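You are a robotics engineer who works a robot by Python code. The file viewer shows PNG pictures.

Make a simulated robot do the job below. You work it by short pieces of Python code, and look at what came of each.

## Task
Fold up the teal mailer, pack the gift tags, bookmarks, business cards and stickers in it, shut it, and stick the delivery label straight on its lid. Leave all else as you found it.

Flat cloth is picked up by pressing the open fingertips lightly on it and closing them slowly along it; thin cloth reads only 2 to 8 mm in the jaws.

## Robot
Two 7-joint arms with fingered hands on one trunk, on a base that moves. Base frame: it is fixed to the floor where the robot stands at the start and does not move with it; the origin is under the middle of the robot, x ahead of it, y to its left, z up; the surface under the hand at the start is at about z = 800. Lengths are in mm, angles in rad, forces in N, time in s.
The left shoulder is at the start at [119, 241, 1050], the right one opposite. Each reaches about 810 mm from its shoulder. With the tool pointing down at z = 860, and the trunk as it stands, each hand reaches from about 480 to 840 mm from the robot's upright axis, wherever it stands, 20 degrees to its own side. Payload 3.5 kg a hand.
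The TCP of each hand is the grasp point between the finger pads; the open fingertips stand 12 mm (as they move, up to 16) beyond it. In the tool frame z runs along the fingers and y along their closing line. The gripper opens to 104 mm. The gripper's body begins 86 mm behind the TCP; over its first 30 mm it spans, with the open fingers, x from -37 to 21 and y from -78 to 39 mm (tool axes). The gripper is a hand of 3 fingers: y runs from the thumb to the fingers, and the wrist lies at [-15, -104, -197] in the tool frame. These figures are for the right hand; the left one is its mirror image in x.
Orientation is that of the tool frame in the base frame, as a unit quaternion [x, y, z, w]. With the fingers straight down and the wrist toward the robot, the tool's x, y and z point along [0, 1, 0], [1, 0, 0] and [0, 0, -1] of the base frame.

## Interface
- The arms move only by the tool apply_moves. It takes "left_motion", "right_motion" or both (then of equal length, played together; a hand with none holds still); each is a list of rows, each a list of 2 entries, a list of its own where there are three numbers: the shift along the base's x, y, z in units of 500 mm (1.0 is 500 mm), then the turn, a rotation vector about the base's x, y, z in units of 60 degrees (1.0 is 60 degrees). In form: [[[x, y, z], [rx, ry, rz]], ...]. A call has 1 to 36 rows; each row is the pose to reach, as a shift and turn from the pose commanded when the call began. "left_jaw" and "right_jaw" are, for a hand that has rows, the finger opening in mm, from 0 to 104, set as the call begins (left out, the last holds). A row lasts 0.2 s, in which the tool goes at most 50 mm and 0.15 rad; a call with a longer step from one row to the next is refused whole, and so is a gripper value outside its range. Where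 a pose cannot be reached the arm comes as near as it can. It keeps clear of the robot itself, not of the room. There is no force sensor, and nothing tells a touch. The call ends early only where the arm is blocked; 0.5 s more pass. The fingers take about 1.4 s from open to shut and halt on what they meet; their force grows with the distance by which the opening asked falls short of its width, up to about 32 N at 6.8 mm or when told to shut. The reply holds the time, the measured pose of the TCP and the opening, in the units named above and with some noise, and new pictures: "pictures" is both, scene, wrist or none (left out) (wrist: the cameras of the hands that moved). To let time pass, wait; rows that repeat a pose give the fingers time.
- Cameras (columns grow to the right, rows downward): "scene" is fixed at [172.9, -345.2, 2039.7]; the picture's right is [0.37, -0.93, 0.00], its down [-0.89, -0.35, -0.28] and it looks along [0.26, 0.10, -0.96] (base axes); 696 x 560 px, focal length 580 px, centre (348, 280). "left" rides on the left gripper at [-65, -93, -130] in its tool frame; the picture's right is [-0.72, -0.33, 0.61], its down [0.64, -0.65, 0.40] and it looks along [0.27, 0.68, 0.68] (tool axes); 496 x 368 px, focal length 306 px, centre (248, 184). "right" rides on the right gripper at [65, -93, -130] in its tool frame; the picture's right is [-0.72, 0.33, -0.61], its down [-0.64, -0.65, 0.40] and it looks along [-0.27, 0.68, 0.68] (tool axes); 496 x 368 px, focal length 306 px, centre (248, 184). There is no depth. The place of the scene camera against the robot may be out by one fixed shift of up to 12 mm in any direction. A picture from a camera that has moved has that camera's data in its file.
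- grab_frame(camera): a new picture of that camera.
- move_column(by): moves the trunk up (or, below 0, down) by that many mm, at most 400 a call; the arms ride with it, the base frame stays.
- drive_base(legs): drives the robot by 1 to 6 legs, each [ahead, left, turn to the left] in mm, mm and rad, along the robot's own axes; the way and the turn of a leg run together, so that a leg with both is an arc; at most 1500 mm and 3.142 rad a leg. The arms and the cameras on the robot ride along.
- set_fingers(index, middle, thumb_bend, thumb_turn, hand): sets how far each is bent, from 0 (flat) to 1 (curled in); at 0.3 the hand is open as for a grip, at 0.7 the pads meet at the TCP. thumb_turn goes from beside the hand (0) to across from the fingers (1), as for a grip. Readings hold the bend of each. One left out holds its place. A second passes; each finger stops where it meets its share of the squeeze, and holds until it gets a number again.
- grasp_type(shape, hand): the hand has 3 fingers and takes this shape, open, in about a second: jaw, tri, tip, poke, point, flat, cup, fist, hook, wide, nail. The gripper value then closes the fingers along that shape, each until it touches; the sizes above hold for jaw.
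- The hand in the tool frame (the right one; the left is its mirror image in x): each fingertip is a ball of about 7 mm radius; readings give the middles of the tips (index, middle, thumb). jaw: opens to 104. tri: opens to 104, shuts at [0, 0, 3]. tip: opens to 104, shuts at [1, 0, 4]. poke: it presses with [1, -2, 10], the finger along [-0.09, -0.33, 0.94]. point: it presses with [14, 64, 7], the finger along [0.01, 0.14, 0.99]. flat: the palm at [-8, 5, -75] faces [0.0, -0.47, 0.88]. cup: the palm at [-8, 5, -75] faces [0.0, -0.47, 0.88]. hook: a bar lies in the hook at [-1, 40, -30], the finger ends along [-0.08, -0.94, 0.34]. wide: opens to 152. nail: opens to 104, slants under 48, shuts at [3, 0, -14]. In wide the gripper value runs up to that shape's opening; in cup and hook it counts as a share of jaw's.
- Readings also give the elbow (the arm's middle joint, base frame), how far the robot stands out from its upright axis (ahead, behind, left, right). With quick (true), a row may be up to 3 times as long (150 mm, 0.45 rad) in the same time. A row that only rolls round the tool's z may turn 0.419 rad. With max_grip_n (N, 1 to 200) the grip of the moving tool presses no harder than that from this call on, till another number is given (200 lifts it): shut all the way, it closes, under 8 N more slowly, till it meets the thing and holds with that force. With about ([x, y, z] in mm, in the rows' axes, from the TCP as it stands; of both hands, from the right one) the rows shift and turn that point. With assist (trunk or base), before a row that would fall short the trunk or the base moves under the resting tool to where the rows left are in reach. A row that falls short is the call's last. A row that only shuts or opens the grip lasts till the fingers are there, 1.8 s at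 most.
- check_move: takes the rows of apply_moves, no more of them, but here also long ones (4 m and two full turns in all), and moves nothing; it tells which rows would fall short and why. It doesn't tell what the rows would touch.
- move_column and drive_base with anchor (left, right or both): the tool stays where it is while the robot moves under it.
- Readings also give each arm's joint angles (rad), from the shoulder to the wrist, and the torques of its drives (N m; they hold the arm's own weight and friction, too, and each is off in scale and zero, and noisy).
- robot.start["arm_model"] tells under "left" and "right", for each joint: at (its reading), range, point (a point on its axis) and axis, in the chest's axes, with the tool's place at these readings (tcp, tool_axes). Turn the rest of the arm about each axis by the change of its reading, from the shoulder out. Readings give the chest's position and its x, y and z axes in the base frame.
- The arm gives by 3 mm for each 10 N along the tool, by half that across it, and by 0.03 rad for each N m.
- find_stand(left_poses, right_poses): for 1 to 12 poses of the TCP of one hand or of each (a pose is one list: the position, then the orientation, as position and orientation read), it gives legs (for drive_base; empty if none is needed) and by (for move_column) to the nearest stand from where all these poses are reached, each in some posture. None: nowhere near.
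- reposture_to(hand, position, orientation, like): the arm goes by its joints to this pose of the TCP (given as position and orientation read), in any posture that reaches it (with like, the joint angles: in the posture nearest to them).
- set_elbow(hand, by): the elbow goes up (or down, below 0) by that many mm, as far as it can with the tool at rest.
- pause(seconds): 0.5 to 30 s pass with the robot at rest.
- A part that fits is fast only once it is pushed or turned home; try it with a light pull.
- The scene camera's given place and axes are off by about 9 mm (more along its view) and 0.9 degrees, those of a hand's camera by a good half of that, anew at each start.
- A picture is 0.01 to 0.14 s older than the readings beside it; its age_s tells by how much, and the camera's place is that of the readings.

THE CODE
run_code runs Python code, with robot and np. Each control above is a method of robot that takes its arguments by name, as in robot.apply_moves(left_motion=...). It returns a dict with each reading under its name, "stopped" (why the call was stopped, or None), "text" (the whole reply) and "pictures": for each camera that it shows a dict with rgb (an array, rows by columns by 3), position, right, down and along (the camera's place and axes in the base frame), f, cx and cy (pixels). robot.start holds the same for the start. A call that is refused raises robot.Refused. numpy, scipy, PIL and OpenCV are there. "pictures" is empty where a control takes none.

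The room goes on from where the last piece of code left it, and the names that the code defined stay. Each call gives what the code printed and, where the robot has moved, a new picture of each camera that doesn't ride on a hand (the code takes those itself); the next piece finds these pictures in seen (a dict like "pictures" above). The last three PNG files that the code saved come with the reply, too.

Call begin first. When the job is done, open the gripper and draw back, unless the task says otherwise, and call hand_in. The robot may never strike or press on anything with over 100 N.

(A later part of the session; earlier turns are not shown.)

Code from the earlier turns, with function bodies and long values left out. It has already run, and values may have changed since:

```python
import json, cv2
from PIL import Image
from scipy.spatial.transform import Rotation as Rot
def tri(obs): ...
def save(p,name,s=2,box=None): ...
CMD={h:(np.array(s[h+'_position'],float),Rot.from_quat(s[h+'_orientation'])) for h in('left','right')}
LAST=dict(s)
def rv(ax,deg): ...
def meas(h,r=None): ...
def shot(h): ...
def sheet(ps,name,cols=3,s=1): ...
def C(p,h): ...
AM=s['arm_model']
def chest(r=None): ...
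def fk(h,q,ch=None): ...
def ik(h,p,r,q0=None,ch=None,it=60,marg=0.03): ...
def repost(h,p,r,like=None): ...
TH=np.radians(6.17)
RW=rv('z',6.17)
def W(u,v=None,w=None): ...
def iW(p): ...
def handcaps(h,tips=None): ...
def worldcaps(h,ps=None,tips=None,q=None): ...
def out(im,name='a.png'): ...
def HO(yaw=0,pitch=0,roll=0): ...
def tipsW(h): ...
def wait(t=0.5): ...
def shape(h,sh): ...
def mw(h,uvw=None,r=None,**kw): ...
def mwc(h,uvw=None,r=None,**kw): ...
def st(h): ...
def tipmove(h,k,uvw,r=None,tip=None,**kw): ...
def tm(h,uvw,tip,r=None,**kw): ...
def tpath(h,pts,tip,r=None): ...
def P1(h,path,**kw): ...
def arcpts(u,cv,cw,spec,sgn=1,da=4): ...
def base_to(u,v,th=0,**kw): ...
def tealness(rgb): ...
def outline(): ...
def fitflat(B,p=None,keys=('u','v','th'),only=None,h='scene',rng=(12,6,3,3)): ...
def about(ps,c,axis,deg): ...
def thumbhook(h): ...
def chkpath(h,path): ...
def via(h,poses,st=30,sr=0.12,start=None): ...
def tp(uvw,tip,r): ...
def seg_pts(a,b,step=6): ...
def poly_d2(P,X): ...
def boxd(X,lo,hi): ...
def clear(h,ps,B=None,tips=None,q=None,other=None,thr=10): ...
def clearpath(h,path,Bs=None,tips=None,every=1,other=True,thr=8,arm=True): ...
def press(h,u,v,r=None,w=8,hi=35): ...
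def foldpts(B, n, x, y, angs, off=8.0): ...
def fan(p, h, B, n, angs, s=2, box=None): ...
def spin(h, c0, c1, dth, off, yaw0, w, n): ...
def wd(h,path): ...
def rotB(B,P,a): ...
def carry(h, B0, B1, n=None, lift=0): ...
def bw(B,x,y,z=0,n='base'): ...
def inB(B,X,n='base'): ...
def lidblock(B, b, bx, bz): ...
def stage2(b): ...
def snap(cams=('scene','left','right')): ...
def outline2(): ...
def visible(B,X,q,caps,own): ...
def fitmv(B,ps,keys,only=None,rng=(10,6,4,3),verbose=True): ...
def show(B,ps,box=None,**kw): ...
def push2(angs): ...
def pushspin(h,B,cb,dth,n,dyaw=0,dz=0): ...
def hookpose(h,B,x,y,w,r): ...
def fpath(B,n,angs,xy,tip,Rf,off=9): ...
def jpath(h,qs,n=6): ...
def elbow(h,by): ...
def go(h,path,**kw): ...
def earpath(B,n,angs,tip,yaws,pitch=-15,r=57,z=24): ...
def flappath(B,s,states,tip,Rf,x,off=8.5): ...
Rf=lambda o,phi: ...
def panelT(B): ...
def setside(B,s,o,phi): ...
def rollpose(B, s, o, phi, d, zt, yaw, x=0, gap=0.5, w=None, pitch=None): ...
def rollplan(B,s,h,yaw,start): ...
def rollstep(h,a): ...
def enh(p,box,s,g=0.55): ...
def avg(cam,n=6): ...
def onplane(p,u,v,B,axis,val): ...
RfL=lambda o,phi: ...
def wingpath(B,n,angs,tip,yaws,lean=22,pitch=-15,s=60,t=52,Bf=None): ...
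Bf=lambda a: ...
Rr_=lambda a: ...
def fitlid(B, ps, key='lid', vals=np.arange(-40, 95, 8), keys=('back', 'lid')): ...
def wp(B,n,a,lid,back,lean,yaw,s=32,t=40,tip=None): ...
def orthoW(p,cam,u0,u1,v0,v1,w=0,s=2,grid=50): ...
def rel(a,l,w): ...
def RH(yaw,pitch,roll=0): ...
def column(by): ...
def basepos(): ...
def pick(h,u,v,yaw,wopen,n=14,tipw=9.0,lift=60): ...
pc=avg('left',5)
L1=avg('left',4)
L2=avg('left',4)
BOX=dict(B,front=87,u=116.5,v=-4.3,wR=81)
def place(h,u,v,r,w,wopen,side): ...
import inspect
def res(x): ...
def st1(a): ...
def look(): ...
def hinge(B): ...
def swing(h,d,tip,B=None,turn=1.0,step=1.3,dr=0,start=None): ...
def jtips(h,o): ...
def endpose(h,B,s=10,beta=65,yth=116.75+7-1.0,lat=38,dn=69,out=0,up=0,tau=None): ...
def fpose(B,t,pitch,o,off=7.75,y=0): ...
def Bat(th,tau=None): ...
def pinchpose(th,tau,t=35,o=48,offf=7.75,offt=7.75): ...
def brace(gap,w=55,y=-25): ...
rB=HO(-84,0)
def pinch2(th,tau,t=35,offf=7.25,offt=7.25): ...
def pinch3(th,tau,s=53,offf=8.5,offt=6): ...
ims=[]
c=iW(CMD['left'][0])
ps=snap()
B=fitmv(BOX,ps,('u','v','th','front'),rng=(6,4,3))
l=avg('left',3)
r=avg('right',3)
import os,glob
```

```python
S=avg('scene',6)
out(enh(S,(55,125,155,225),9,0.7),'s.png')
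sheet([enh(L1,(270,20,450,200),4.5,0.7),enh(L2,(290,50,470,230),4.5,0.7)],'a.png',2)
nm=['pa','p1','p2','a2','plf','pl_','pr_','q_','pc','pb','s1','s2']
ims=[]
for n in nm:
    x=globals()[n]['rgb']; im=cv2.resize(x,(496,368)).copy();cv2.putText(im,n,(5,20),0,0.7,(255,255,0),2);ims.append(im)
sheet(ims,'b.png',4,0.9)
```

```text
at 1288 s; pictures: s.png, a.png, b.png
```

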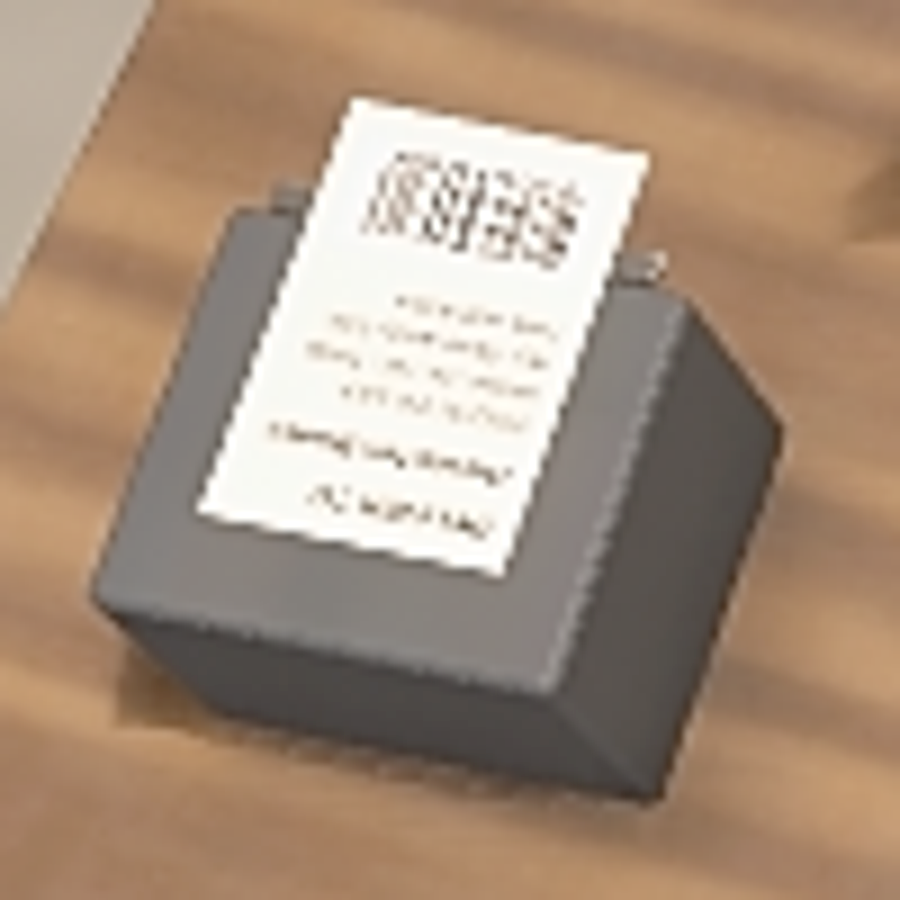

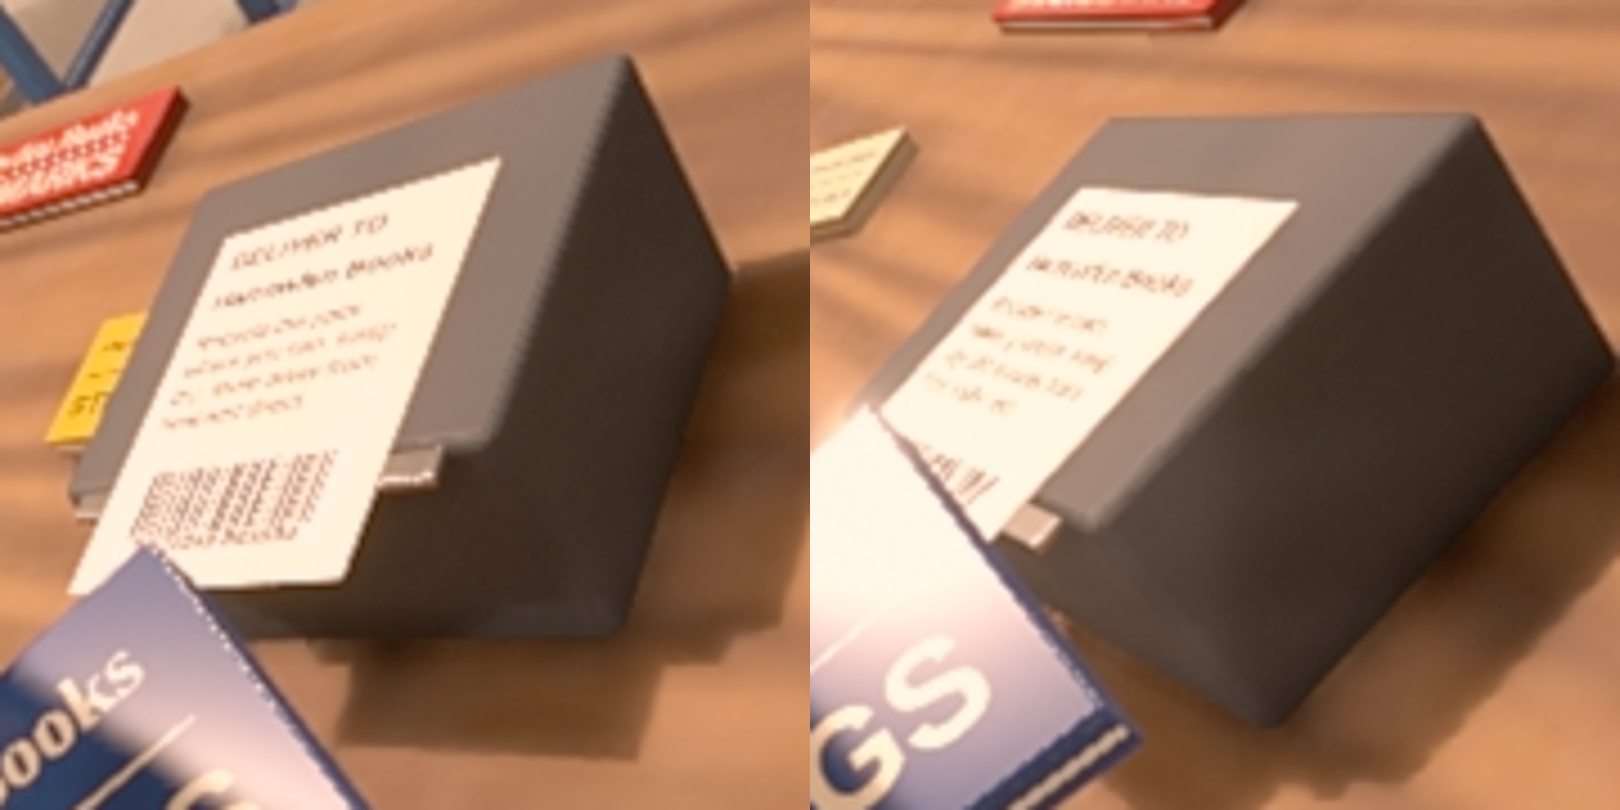

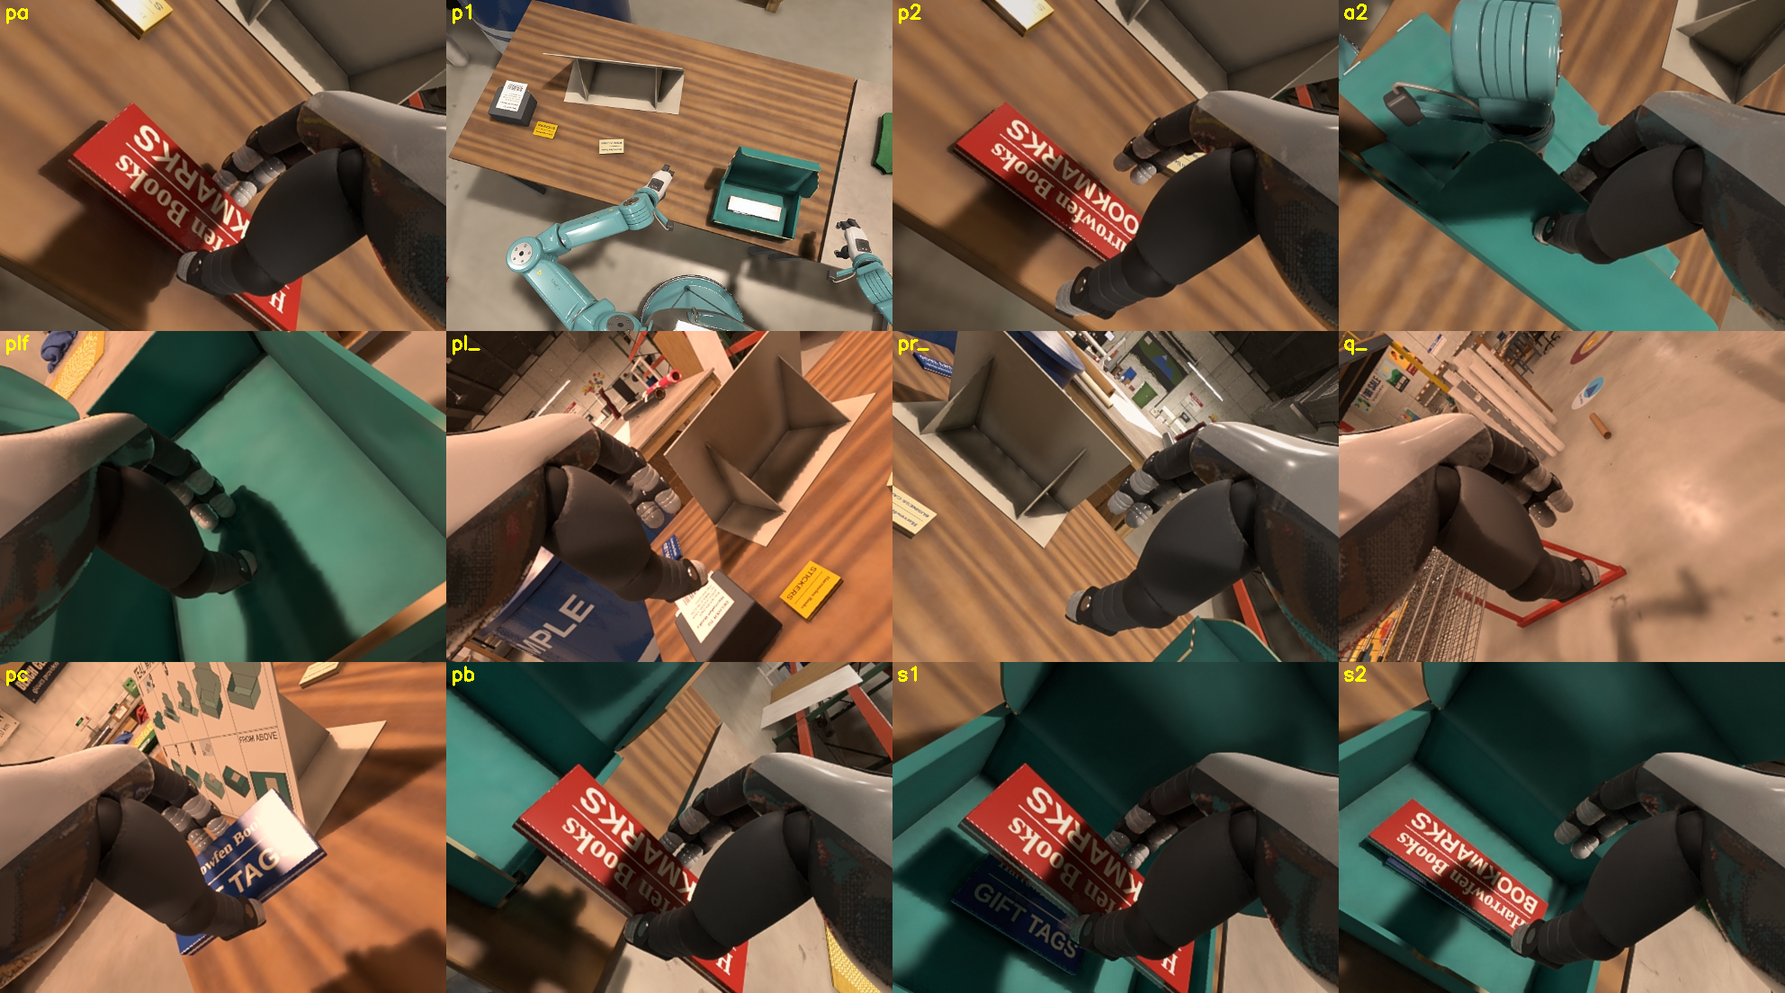

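```python
cS=C(S,'scene');c1=C(L1,'left');c2=C(L2,'left')
fS=lambda x,y:(cS,55+x/9,125+y/9);f1=lambda x,y:(c1,270+x/4.5,20+y/4.5);f2=lambda x,y:(c2,290+(x-810)/4.5,50+y/4.5)
O={'near-right':[fS(502,577),f1(225,238),f2(1080,187)],'near-left':[fS(195,512),f1(502,157),f2(1299,203)],'far-left':[fS(353,97),f1(346,582)],'far-right':[fS(648,153),f1(67,594)],
'bar-left':[fS(275,185),f1(438,484),f2(1042,549)],'bar-right':[fS(668,255),f1(76,519)],'top far-left':[fS(232,208),f1(490,442),f2(1097,527)],'top near-left':[fS(92,590),f1(625,55),f2(1475,116)],'top near-right':[fS(550,692),f1(207,190),f2(1112,119)]}
LP={}
for k,o in O.items():
    X,e=tri(o);LP[k]=iW(X);print(k,iW(X),e)
print(np.linalg.norm(LP['far-left']-LP['near-left']),np.linalg.norm(LP['far-right']-LP['near-right']),np.linalg.norm(LP['far-left']-LP['far-right']),np.linalg.norm(LP['near-left']-LP['near-right']))
out(enh(pc,(130,0,400,220),5,0.8),'a.png')
```

```text
near-right [218.8 854.3  76.7] [0.3, 0.7, 0.4]
near-left [213.  932.   76.9] [0.3, 0.4, 0.2]
far-left [327.7 941.9  75.8] [0.9, 0.9]
far-right [334.  864.9  77. ] [0.9, 0.9]
bar-left [301.  951.1  73.9] [0.1, 0.6, 0.6]
bar-right [310.1 850.9  74.7] [1.3, 1.3]
top far-left [291.6 958.7  74.1] [0.6, 0.4, 0.7]
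top near-left [186.6 949.6  74.5] [1.5, 0.6, 0.9]
top near-right [194.6 833.1  74.1] [1.0, 1.0, 0.1]
115.11111305550001 115.68241333908203 77.19802378648866 77.92472351702621
at 1288 s; pictures: a.png
```

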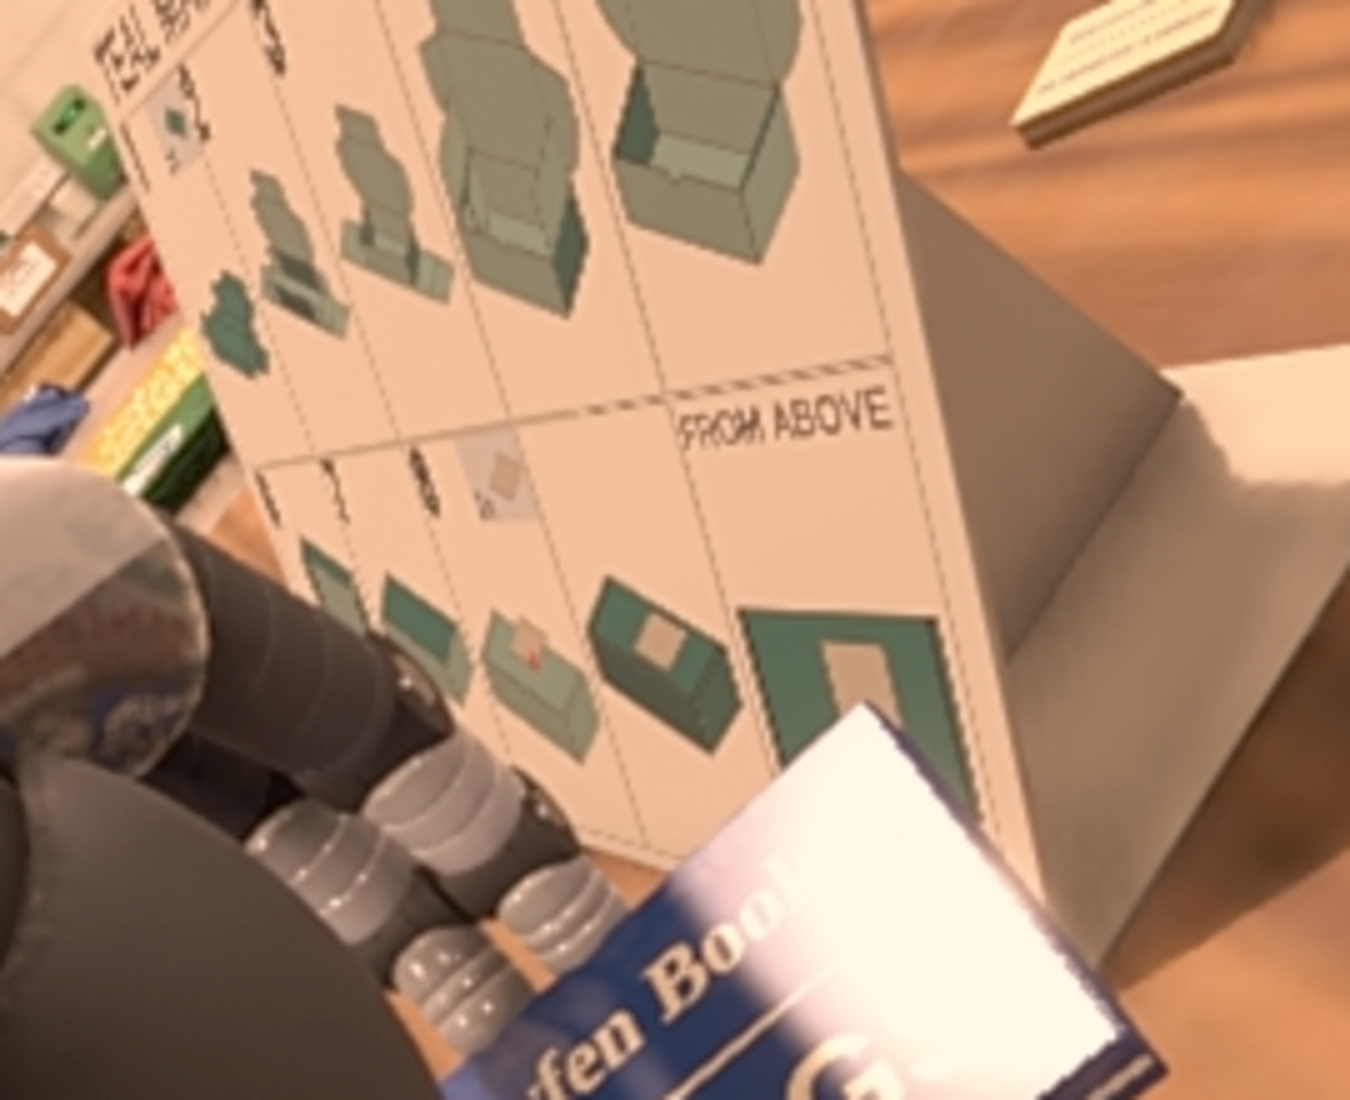

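```python
im=orthoW(S,'scene',-499,1301,501,2301,-800,0.55,grid=200);Image.fromarray(im).save('a.png')
for c in handcaps('left',[[-6,7,4],[11,7,4],[0,-8,3]]): print(c)
```

```text
('f0', array([ -9.,  29., -80.]), array([ -7.2,  30.4, -32.1]), 9)
('f0tip', array([ -7.2,  30.4, -32.1]), array([-6.,  7.,  4.]), 7.5)
('f1', array([ 11.,  29., -80.]), array([ 11. ,  30.5, -32. ]), 9)
('f1tip', array([ 11. ,  30.5, -32. ]), array([11.,  7.,  4.]), 7.5)
('th', array([-10., -22., -90.]), array([ -6. , -30.4, -49. ]), 13)
('thtip', array([ -6. , -30.4, -49. ]), array([ 0., -8.,  3.]), 7.5)
('palm', array([ -9.,  24., -85.]), array([  -9.,  -50., -118.]), 14)
('palm', array([ 14.,  24., -85.]), array([  14.,  -50., -118.]), 14)
('wrist', array([  15.,  -62., -145.]), array([  15., -104., -197.]), 34)
('cam', array([ -65.,  -95., -134.]), array([ -10.,  -85., -165.]), 17)
at 1288 s; pictures: a.png
```

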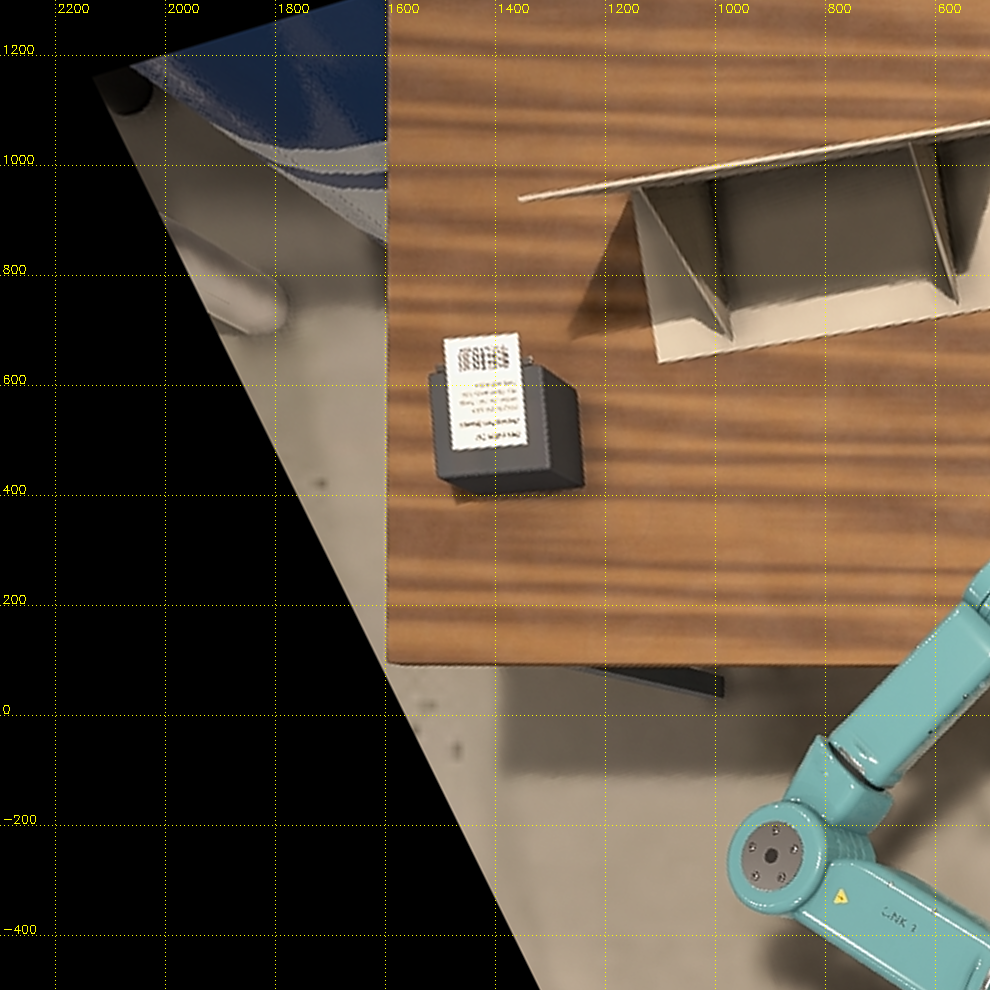

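```python
def relchest(r):
    x=r['robot x, y, heading'];cp,cR=chest(r) if 'r' in inspect.signature(chest).parameters else chest()
    Q=rv('z',np.degrees(x[2])+1e-9).as_matrix();return Q.T@(cp-[x[0],x[1],0]),Q.T@cR
RC150=relchest(LAST);RC0=relchest(robot.start);print(RC150,RC0)
def chestat(u,v,th,RC):
    p=W(u,v,0);Q=rv('z',np.degrees(TH)+th+1e-9).as_matrix();return np.array([p[0],p[1],0])+Q@RC[0],Q@RC[1]
def FL(yaw,tilt): return HO(yaw,-90+tilt)*rv('z',180)
r=FL(185,0);print(RW.inv().apply(r.apply(np.eye(3))).round(2))
rng_=np.random.default_rng(0)
def sols(h,p,r,ch,n=30):
    rg=np.array(AM[h]['range']);o=[]
    for i in range(n):
        q0=np.array([0.9,0.7,-0.7,1.8,0,0,0])+rng_.uniform(-1,1,7)*[.6,.5,.7,.5,2.5,1.8,2.8]
        q,e1,e2=ik(h,p,r,q0=np.clip(q0,rg[:,0]+.05,rg[:,1]-.05),ch=ch)
        if e1<1 and e2<0.5: o.append((np.minimum(q-rg[:,0],rg[:,1]-q).min(),q,iW(fk(h,q,ch)[2][3])))
    o.sort(key=lambda x:-x[0]);return o
for base in[(-90,1295,-70),(60,1340,-85),(150,1350,-90)]:
  for nm,RC in(('0',RC0),('150',RC150)):
    o=sols('left',W(320,902,76.5),FL(185,0),chestat(*base,RC))
    print(base,nm,len(o))
    for m,q,e in o[:3]: print('   ',round(m,2),q.round(2),e)
for base in[(-420,-130,0),(-450,-60,0)]:
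    o=sols('left',W(52,-28,118),FL(4,20),chestat(*base,RC150));print(base,len(o))
    for m,q,e in o[:4]: print('   ',round(m,2),q.round(2),e)
```

```text
(array([  42.9,   -3.4, 1212.9]), array([[ 1. , -0. ,  0.1],
       [ 0. ,  1. , -0. ],
       [-0.1,  0. ,  1. ]])) (array([  98. ,    1.8, 1056.4]), array([[ 1. ,  0. ,  0.3],
       [-0. ,  1. , -0. ],
       [-0.3,  0. ,  1. ]]))
[[-0.1  1.   0. ]
 [ 0.   0.  -1. ]
 [-1.  -0.1 -0. ]]
(-90, 1295, -70) 0 27
    0.45 [ 1.4  1.1 -1.1  1.4 -0.9  1.6 -1.6] [ 468.4 1210.2  187.3]
    0.42 [ 1.3  1.1 -1.   1.4 -0.9  1.6 -1.5] [ 466.2 1209.9  177.9]
    0.42 [ 1.3  1.1 -1.   1.4 -0.9  1.6 -1.5] [ 465.8 1209.7  176.7]
(-90, 1295, -70) 150 20
    0.48 [ 1.3  0.6 -1.8  0.6 -0.5  1.5 -2.2] [ 381.3 1144.1  309.1]
    0.45 [ 1.3  0.6 -1.7  0.5 -0.6  1.6 -2.1] [ 380.8 1147.2  303. ]
    0.44 [ 1.2  0.6 -1.6  0.5 -0.7  1.6 -2.1] [ 380.4 1149.1  299.1]
(60, 1340, -85) 0 28
    0.58 [ 0.8  1.3 -0.6  1.9 -1.   1.2 -1.2] [ 601.7 1200.2  175.4]
    0.58 [ 1.5  1.4 -1.4  1.9 -0.8  1.1 -1.4] [ 609.4 1193.8  226.3]
    0.58 [ 0.7  1.2 -0.4  1.9  2.1 -1.3  2. ] [ 596.7 1201.   157.8]
(60, 1340, -85) 150 27
    1.0 [ 1.1  1.1 -1.6  1.4 -0.7  1.  -1.8] [ 562.2 1172.1  320.9]
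    0.98 [ 1.   1.1 -1.3  1.4 -0.8  1.  -1.7] [ 560.2 1181.8  303.7]
    0.87 [ 0.8  1.  -1.   1.4 -1.   1.1 -1.6] [ 552.2 1195.6  274.4]
(150, 1350, -90) 0 23
    0.38 [ 0.7  1.2 -0.5  2.1  2.  -1.1  2.2] [ 671.  1165.   152.9]
    0.38 [ 1.2  1.4 -1.2  2.1 -1.   0.9 -1.1] [ 682.9 1156.1  212. ]
    0.38 [ 1.3  1.4 -1.2  2.1 -1.   0.9 -1.1] [ 683.1 1155.7  214.2]
(150, 1350, -90) 150 24
    0.88 [ 0.5  0.9 -0.6  1.6  1.8 -1.1  1.8] [ 608.7 1194.2  226. ]
    0.88 [ 1.   1.1 -1.5  1.6 -0.8  0.8 -1.6] [ 637.8 1151.   308.7]
    0.88 [ 0.6  0.9 -0.8  1.6  1.9 -1.   1.8] [ 620.3 1185.3  246.1]
(-420, -130, 0) 23
    0.38 [ 1.6  0.4 -2.   2.1  0.7 -1.4 -1.2] [-72.8 207.3 382.5]
    0.38 [ 1.5  0.5 -1.9  2.1 -2.5  1.5  1.9] [-80.3 216.6 355.2]
    0.38 [ 1.3  0.5 -1.6  2.1  0.6 -1.6 -1.4] [-98.9 225.6 305.7]
    0.27 [ 1.1  0.5 -1.4  2.1  0.5 -1.7 -1.6] [-125.8  223.1  253.2]
(-450, -60, 0) 26
    0.48 [ 1.5  0.2 -1.8  1.9 -2.4  1.5  1.9] [-92.6 217.5 353.2]
    0.41 [ 1.4  0.2 -1.7  1.9 -2.5  1.6  1.8] [-100.3  223.2  325.3]
    0.4 [ 1.3  0.2 -1.6  1.9  0.6 -1.6 -1.4] [-107.6  225.3  304.5]
    0.37 [ 1.4  0.2 -1.7  1.9 -2.5  1.6  1.7] [-104.6  224.8  312.5]
at 1288 s; pictures: none, as the robot has not moved
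```

```python
go('right',via('right',[(W(110,-200,200),HO(30,-15)),(W(115,-180,290),HO(10,-20))],st=25))
go('left',via('left',[(W(110,195,200),HO(-30,-15)),(W(115,180,290),HO(-10,-20))],st=25))
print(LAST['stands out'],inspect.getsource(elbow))
```

```text
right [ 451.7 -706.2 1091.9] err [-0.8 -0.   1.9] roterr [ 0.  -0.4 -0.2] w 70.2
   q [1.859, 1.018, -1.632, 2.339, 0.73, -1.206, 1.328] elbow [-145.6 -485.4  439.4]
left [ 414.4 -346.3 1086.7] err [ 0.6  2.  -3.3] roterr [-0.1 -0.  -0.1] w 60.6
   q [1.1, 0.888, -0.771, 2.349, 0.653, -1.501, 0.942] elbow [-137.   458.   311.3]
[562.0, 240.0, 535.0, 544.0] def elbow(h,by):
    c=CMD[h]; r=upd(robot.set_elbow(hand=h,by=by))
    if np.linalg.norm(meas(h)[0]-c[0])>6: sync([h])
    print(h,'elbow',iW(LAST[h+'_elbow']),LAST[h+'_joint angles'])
at 1292 s; pictures: scene
```

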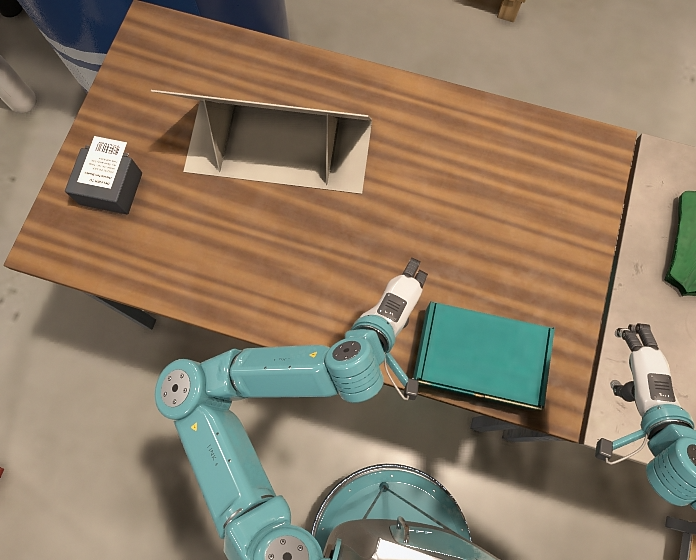

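```python
elbow('right',-130);print(LAST['stands out'])
base_to(-337,896,-35)
base_to(-175,1275,-35)
print(iW(meas('left')[0]),iW(meas('right')[0]),iW(LAST['left_elbow']),iW(LAST['right_elbow']))
```

```text
right elbow [-136.4 -457.5  311.3] [1.124, 0.85, -0.796, 2.335, 0.644, -1.511, 0.941]
[562.0, 240.0, 536.0, 527.0]
drive None [-111.4, 333.5, -0.503] [562.0, 240.0, 536.0, 527.0]
base W [-333.9  914.3    0. ] -34.989777095080406
drive None [16.9, 714.6, -0.508] [562.0, 240.0, 537.0, 527.0]
base W [-165.4 1279.4    0. ] -35.276255992645815
[ 350.4 1141.1  286.1] [143.1 845.  289.7] [ 305.5 1512.8  313.6] [-219.1  761.9  311.2]
at 1303 s; pictures: scene
```

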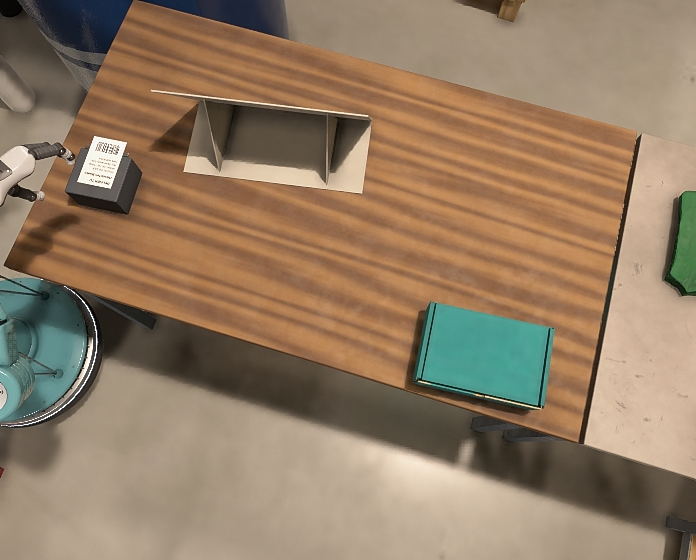

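```python
base_to(-120,1320,-65)
l=shot('left');
base_to(40,1355,-85)
print(iW(meas('left')[0]),iW(meas('right')[0]),iW(LAST['left_elbow']),iW(LAST['right_elbow']))
l2=avg('left',3);r2=avg('right',2);sheet([l,l2,r2],'a.png',2,1.7)
```

```text
drive None [59.3, 761.2, -1.016] [562.0, 240.0, 536.0, 528.0]
base W [-118.2 1321.2    0. ] -64.38251198529164
drive None [214.5, 813.3, -1.377] [562.0, 240.0, 536.0, 528.0]
base W [  41.7 1356.3    0. ] -85.06628838951436
[271.8 871.4 286.4] [-87.4 836.7 290. ] [ 526.6 1151.6  313.2] [-385.  1057.9  310.5]
at 1308 s; pictures: scene, a.png
```

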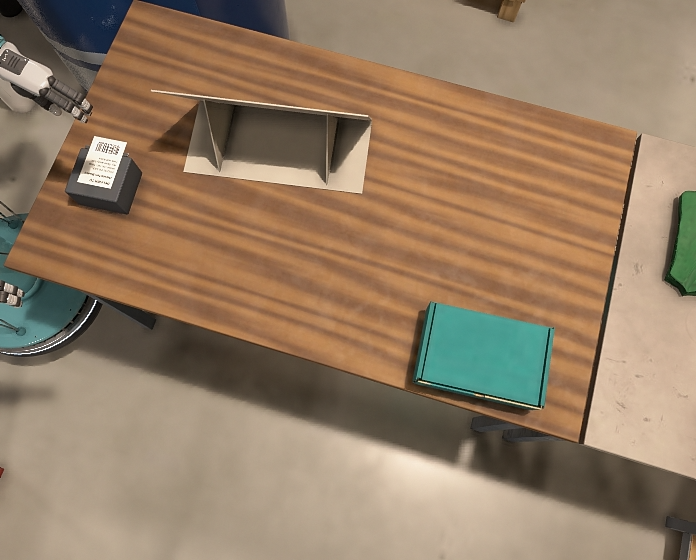

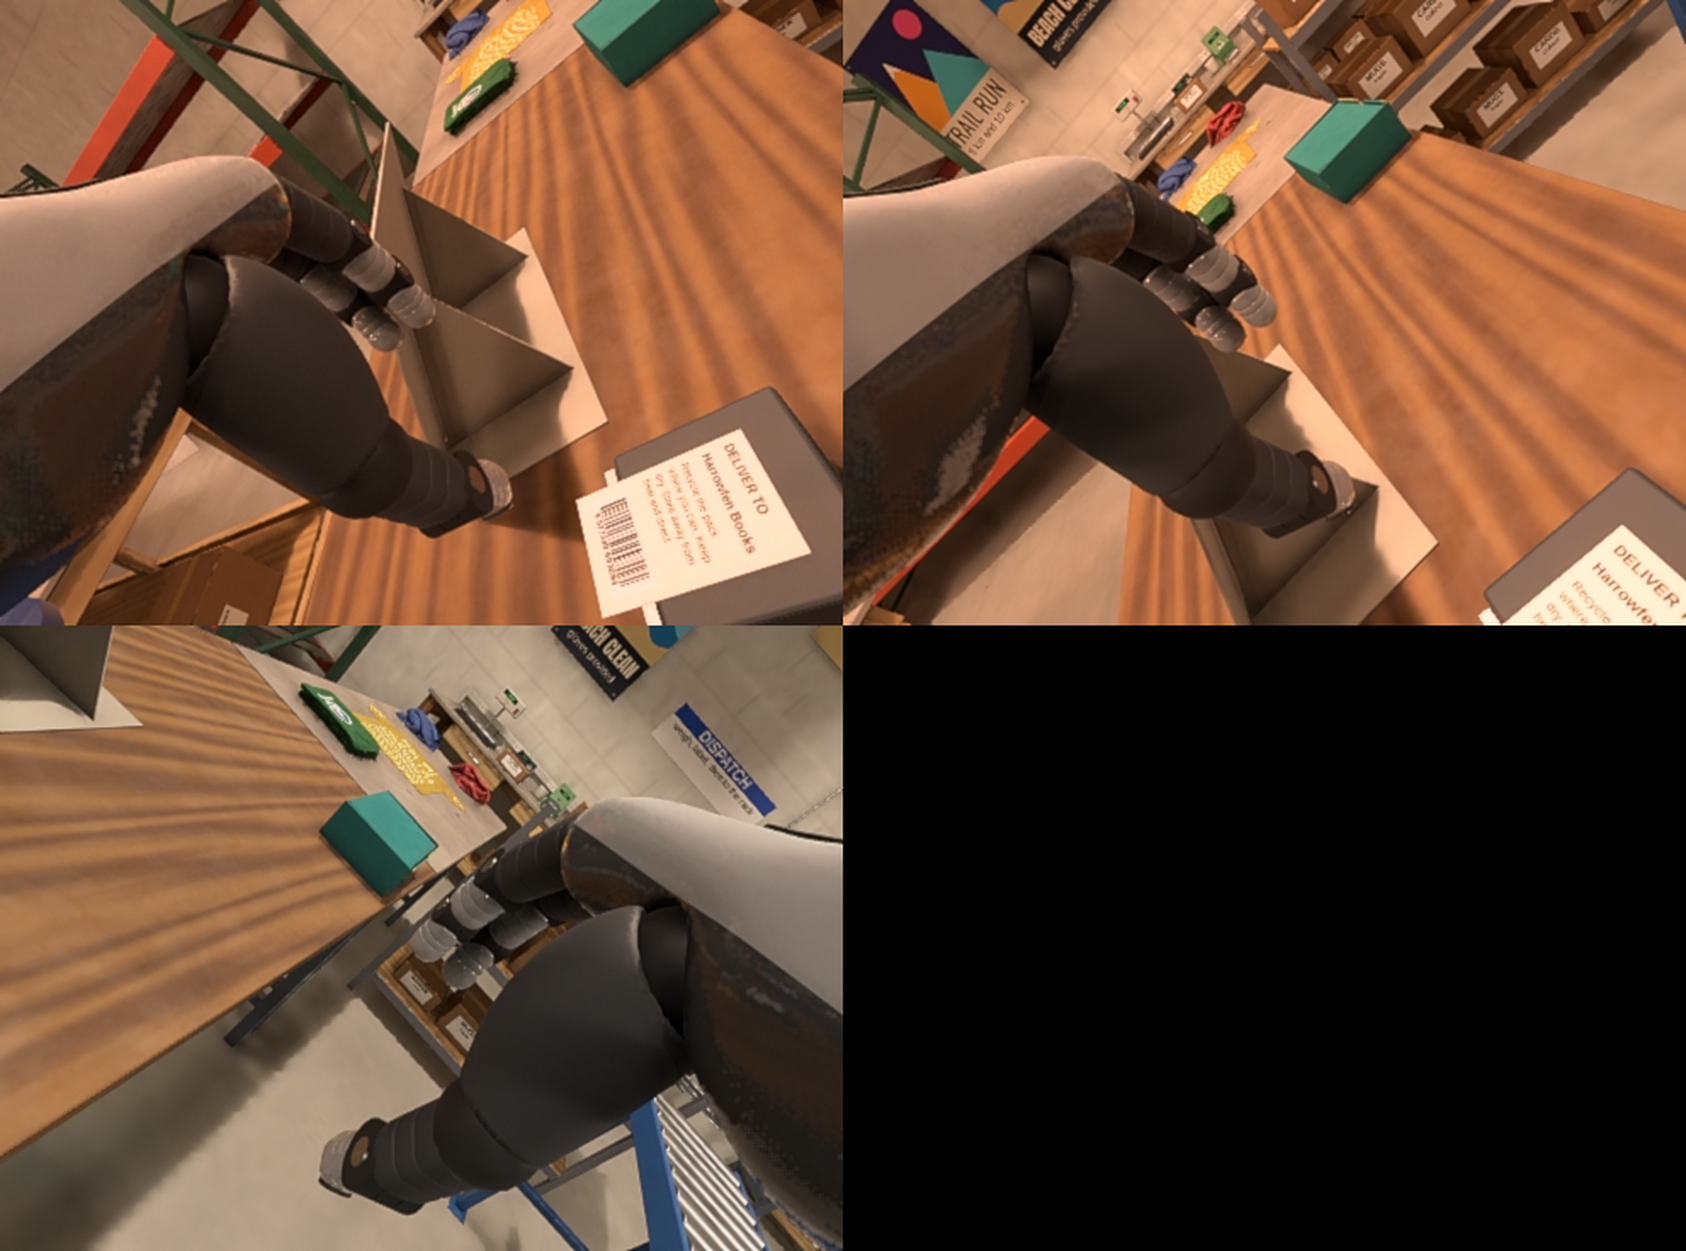

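```python
go('left',via('left',[(W(285,900,300),CMD['left'][1])]))
base_to(190,1360,-90)
print(iW(meas('left')[0]))
rv_=HO(-132,-18)
pth=via('left',[(W(520,850,260),HO(-115,-18)),(W(590,790,160),rv_)],st=20)
print(wd('left',pth));clearpath('left',pth,None,thr=40)
go('left',pth,lj=20)
CARD=avg('left',6);save(CARD,'a.png',3)
```

```text
left [ 505.9  383.9 1099.1] err [ 0.5 -1.9 -0.9] roterr [-0.   0.2 -0.2] w 60.6
   q [1.098, 0.977, -0.719, 2.443, 0.733, -1.518, 0.974] elbow [ 539.3 1168.9  324.2]
drive None [366.8, 831.9, -1.468] [562.0, 240.0, 552.0, 527.0]
base W [ 195.1 1358.4    0. ] -90.28020432520485
[389.4 881.1 300.2]
(259, 490)
left clear: {'f0-card': (7.3, 11), 'f0tip-card': (8.7, 10), 'f1tip-card': (9.9, 9), 'f1-card': (12.1, 10)}
left [819.7 310.2 958.9] err [-0.8  1.  -1.1] roterr [-0.1  0.1 -0.1] w 21.6
   q [0.796, 1.11, -0.581, 1.344, 1.908, -0.93, -0.922] elbow [ 689.4 1179.9  309.2]
at 1314 s; pictures: scene, a.png
```

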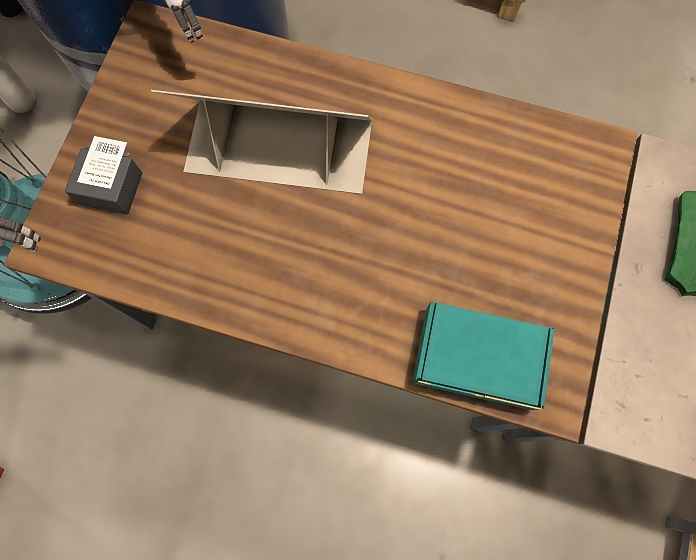

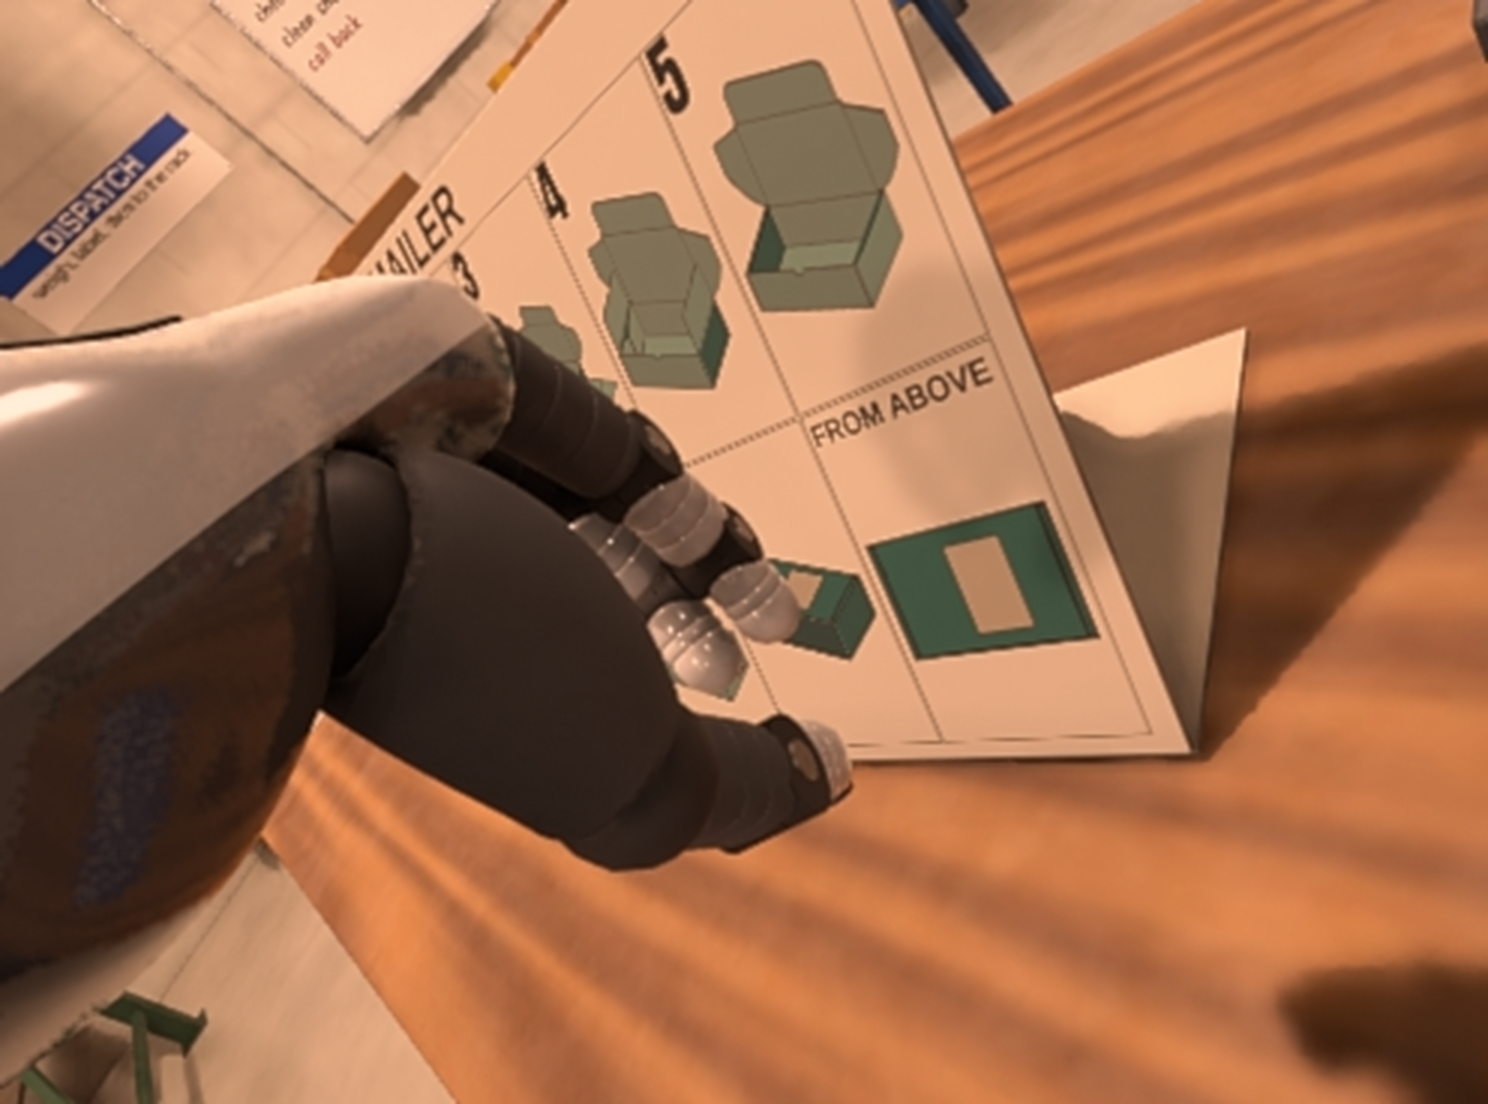

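```python
src=np.array([[868,546],[1044,502],[1099,638],[919,659]],np.float32)/3-0.5
dst=np.array([[100,100],[100+255*4,100],[100+255*4,100+165*4],[100,100+165*4]],np.float32)
Hm=cv2.getPerspectiveTransform(src,dst);im=cv2.warpPerspective(CARD['rgb'],Hm,(1220,860),flags=cv2.INTER_CUBIC);out(im,'a.png')
lab=np.array([[[943,547],[997,535],[1033,626],[979,634]]],np.float32)/3-0.5
print((cv2.perspectiveTransform(lab,Hm)[0]-100)/4-[127.5,82.5])
```

```text
[[-19.  -59. ]
 [ 57.3 -58.5]
 [ 54.6  57.7]
 [-21.3  58.6]]
at 1314 s; pictures: a.png
```

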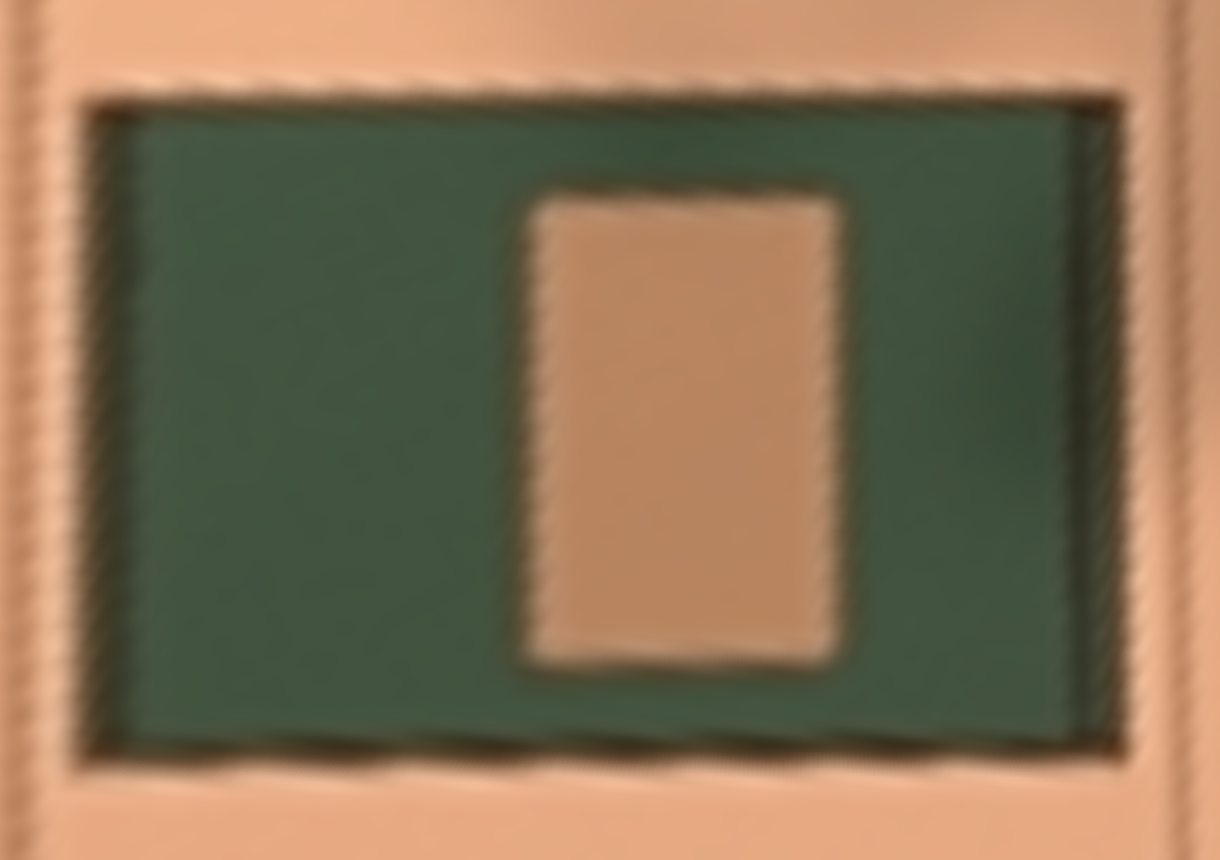

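```python
go('left',via('left',[(W(570,830,230),HO(-125,-18)),(W(450,900,330),HO(-115,-30))],st=20))
tgtp=W(420,930,290);rF=FL(185,0)
o=sols('left',tgtp,rF,chest(),n=40)
for m,q,e in o[:8]: print(round(m,2),q.round(2),e)
qa=np.array(LAST['left_joint angles'])
qb=[q for m,q,e in o if q[4]<0 and q[5]>0 and q[6]<0][0];print(qb)
for t in np.linspace(0,1,9):
    q=qa+(qb-qa)*t;pp,Rm,P,A=fk('left',q);print(iW(pp),iW(P[3]),clear('left',(pp,Rot.from_matrix(Rm)),None,q=q,thr=60))
```

```text
left [ 669.3  402.4 1129.2] err [-0.2 -1.2 -0.8] roterr [-0.  -0.3  0.1] w 21.6
   q [0.824, 1.613, -0.543, 2.429, 1.035, -0.627, 0.742] elbow [ 734.4 1269.8  422.4]
0.58 [ 0.6  1.2 -0.3  1.9  2.1 -1.4  2.2] [ 707.9 1214.2  315.9]
0.58 [-0.4  2.   0.2  1.9 -0.3  0.9 -1.6] [ 706.3 1204.9  499.9]
0.58 [ 1.7  1.4 -1.6  1.9 -0.7  1.1 -1.2] [ 724.6 1219.4  409.2]
0.58 [ 0.8  1.3 -0.5  1.9  2.2 -1.2  2.1] [ 719.2 1218.8  353.8]
0.58 [ 0.7  1.3 -0.5  1.9  2.2 -1.3  2.1] [ 717.4 1218.2  346. ]
0.58 [ 0.8  1.3 -0.6  1.9  2.2 -1.2  2.1] [ 720.1 1219.1  358.3]
0.58 [ 0.8  1.4 -0.6  1.9 -0.9  1.2 -1.1] [ 720.9 1219.4  362.9]
0.58 [ 0.9  1.4 -0.7  1.9 -0.9  1.2 -1.1] [ 721.4 1219.5  365.7]
[-0.4  2.   0.2  1.9 -0.3  0.9 -1.6]
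[450.5 899.1 330.9] [ 732.2 1269.3  423.9] {}
[475.8 870.  347.6] [ 731.8 1274.3  434.6] {}
[492.5 848.5 365.2] [ 730.6 1275.7  446.8] {}
[496.4 835.4 380.2] [ 728.6 1273.1  459.6] {}
[486.9 831.6 387.8] [ 725.8 1266.5  472.1] {}
[466.9 838.7 383. ] [ 722.1 1255.9  483.2] {}
[443.4 857.8 363.5] [ 717.6 1241.8  492.1] {}
[425.1 888.9 330.8] [ 712.4 1224.5  497.9] {}
[420. 930. 290.] [ 706.3 1204.9  499.9] {}
at 1318 s; pictures: scene
```

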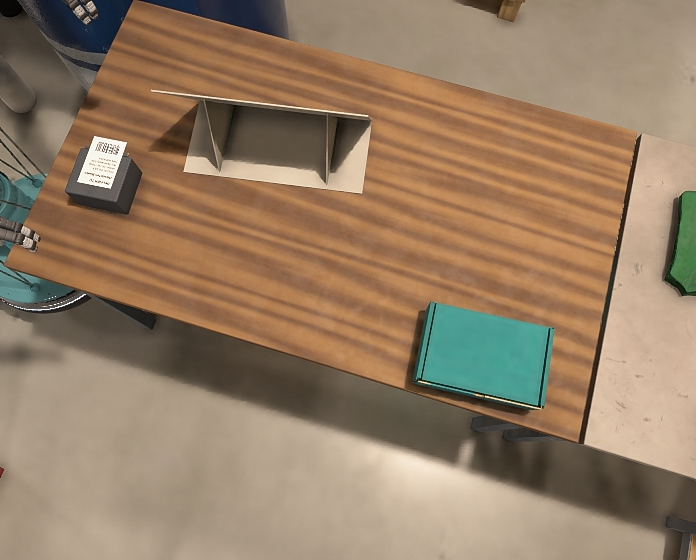

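```python
qb=np.array([0.9,1.4,-0.7,1.9,-0.9,1.2,-1.1])
for t in np.linspace(0,1,7):
    q=qa+(qb-qa)*t;pp,Rm,P,A=fk('left',q);print(iW(pp),iW(P[3]),clear('left',(pp,Rot.from_matrix(Rm)),None,q=q,thr=60))
repost('left',tgtp,rF,like=qb)
pth=via('left',[(W(395,912,150),rF),(W(375,907,77),rF)],st=20)
print(wd('left',pth));clearpath('left',pth,None,tips=jtips('left',30),thr=40)
go('left',pth,lj=30);st('left')
A1=avg('left',5);save(A1,'a.png',3)
```

```text
[450.5 899.1 330.9] [ 732.2 1269.3  423.9] {}
[455.8 854.5 389.2] [ 731.9 1262.4  415.3] {}
[450.1 840.  435.9] [ 731.1 1255.2  406.9] {}
[433.6 848.6 454.1] [ 730.  1247.9  398.7] {}
[415.9 869.7 433.2] [ 728.4 1240.5  390.7] {}
[413.3 894.2 374.9] [ 726.4 1232.9  382.9] {}
[441.4 919.1 294.9] [ 724.  1225.1  375.4] {}
left None [ 636.3  430.4 1089.7] [0.869, 1.368, -0.689, 1.932, -0.89, 1.194, -1.107]
(379, 442)
left clear: {'f1-table': (25.7, 11), 'f0-table': (26.1, 11), 'f1tip-table': (27.2, 11), 'f0tip-table': (27.6, 11), 'palm-table': (39.0, 11)}
NOTE: ['stopped in row 12 (left hand): the arm was blocked; the commanded pose is now the measured one']
STOPPED: stopped in row 12 (left hand): the arm was blocked; the commanded pose is now the measured one
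left [610.7 404.4 914.6] target [594.1 402.5 877. ] [0.731, 1.124, -0.956, 1.693, -1.045, 0.96, -1.396]
Traceback (most recent call last):
  File "code245", line 7, in <module>
    go('left',pth,lj=30);st('left')
    ~~^^^^^^^^^^^^^^^^^^
  File "code91", line 8, in go
    r=P1(h,path,**kw); print('   q',LAST[h+'_joint angles'],'elbow',iW(LAST[h+'_elbow'])); return r
  File "code31", line 5, in P1
    def P1(h,path,**kw): return play(**{('L' if h=='left' else 'R'):path},**kw)
                                ~~~~^^^^^^^^^^^^^^^^^^^^^^^^^^^^^^^^^^^^^^^^^^^
  File "code17", line 28, in play
    sync([h for h in P if P[h]]); raise Short()
                                  ^^^^^^^^^^^^^
Short
at 1324 s; pictures: scene
```

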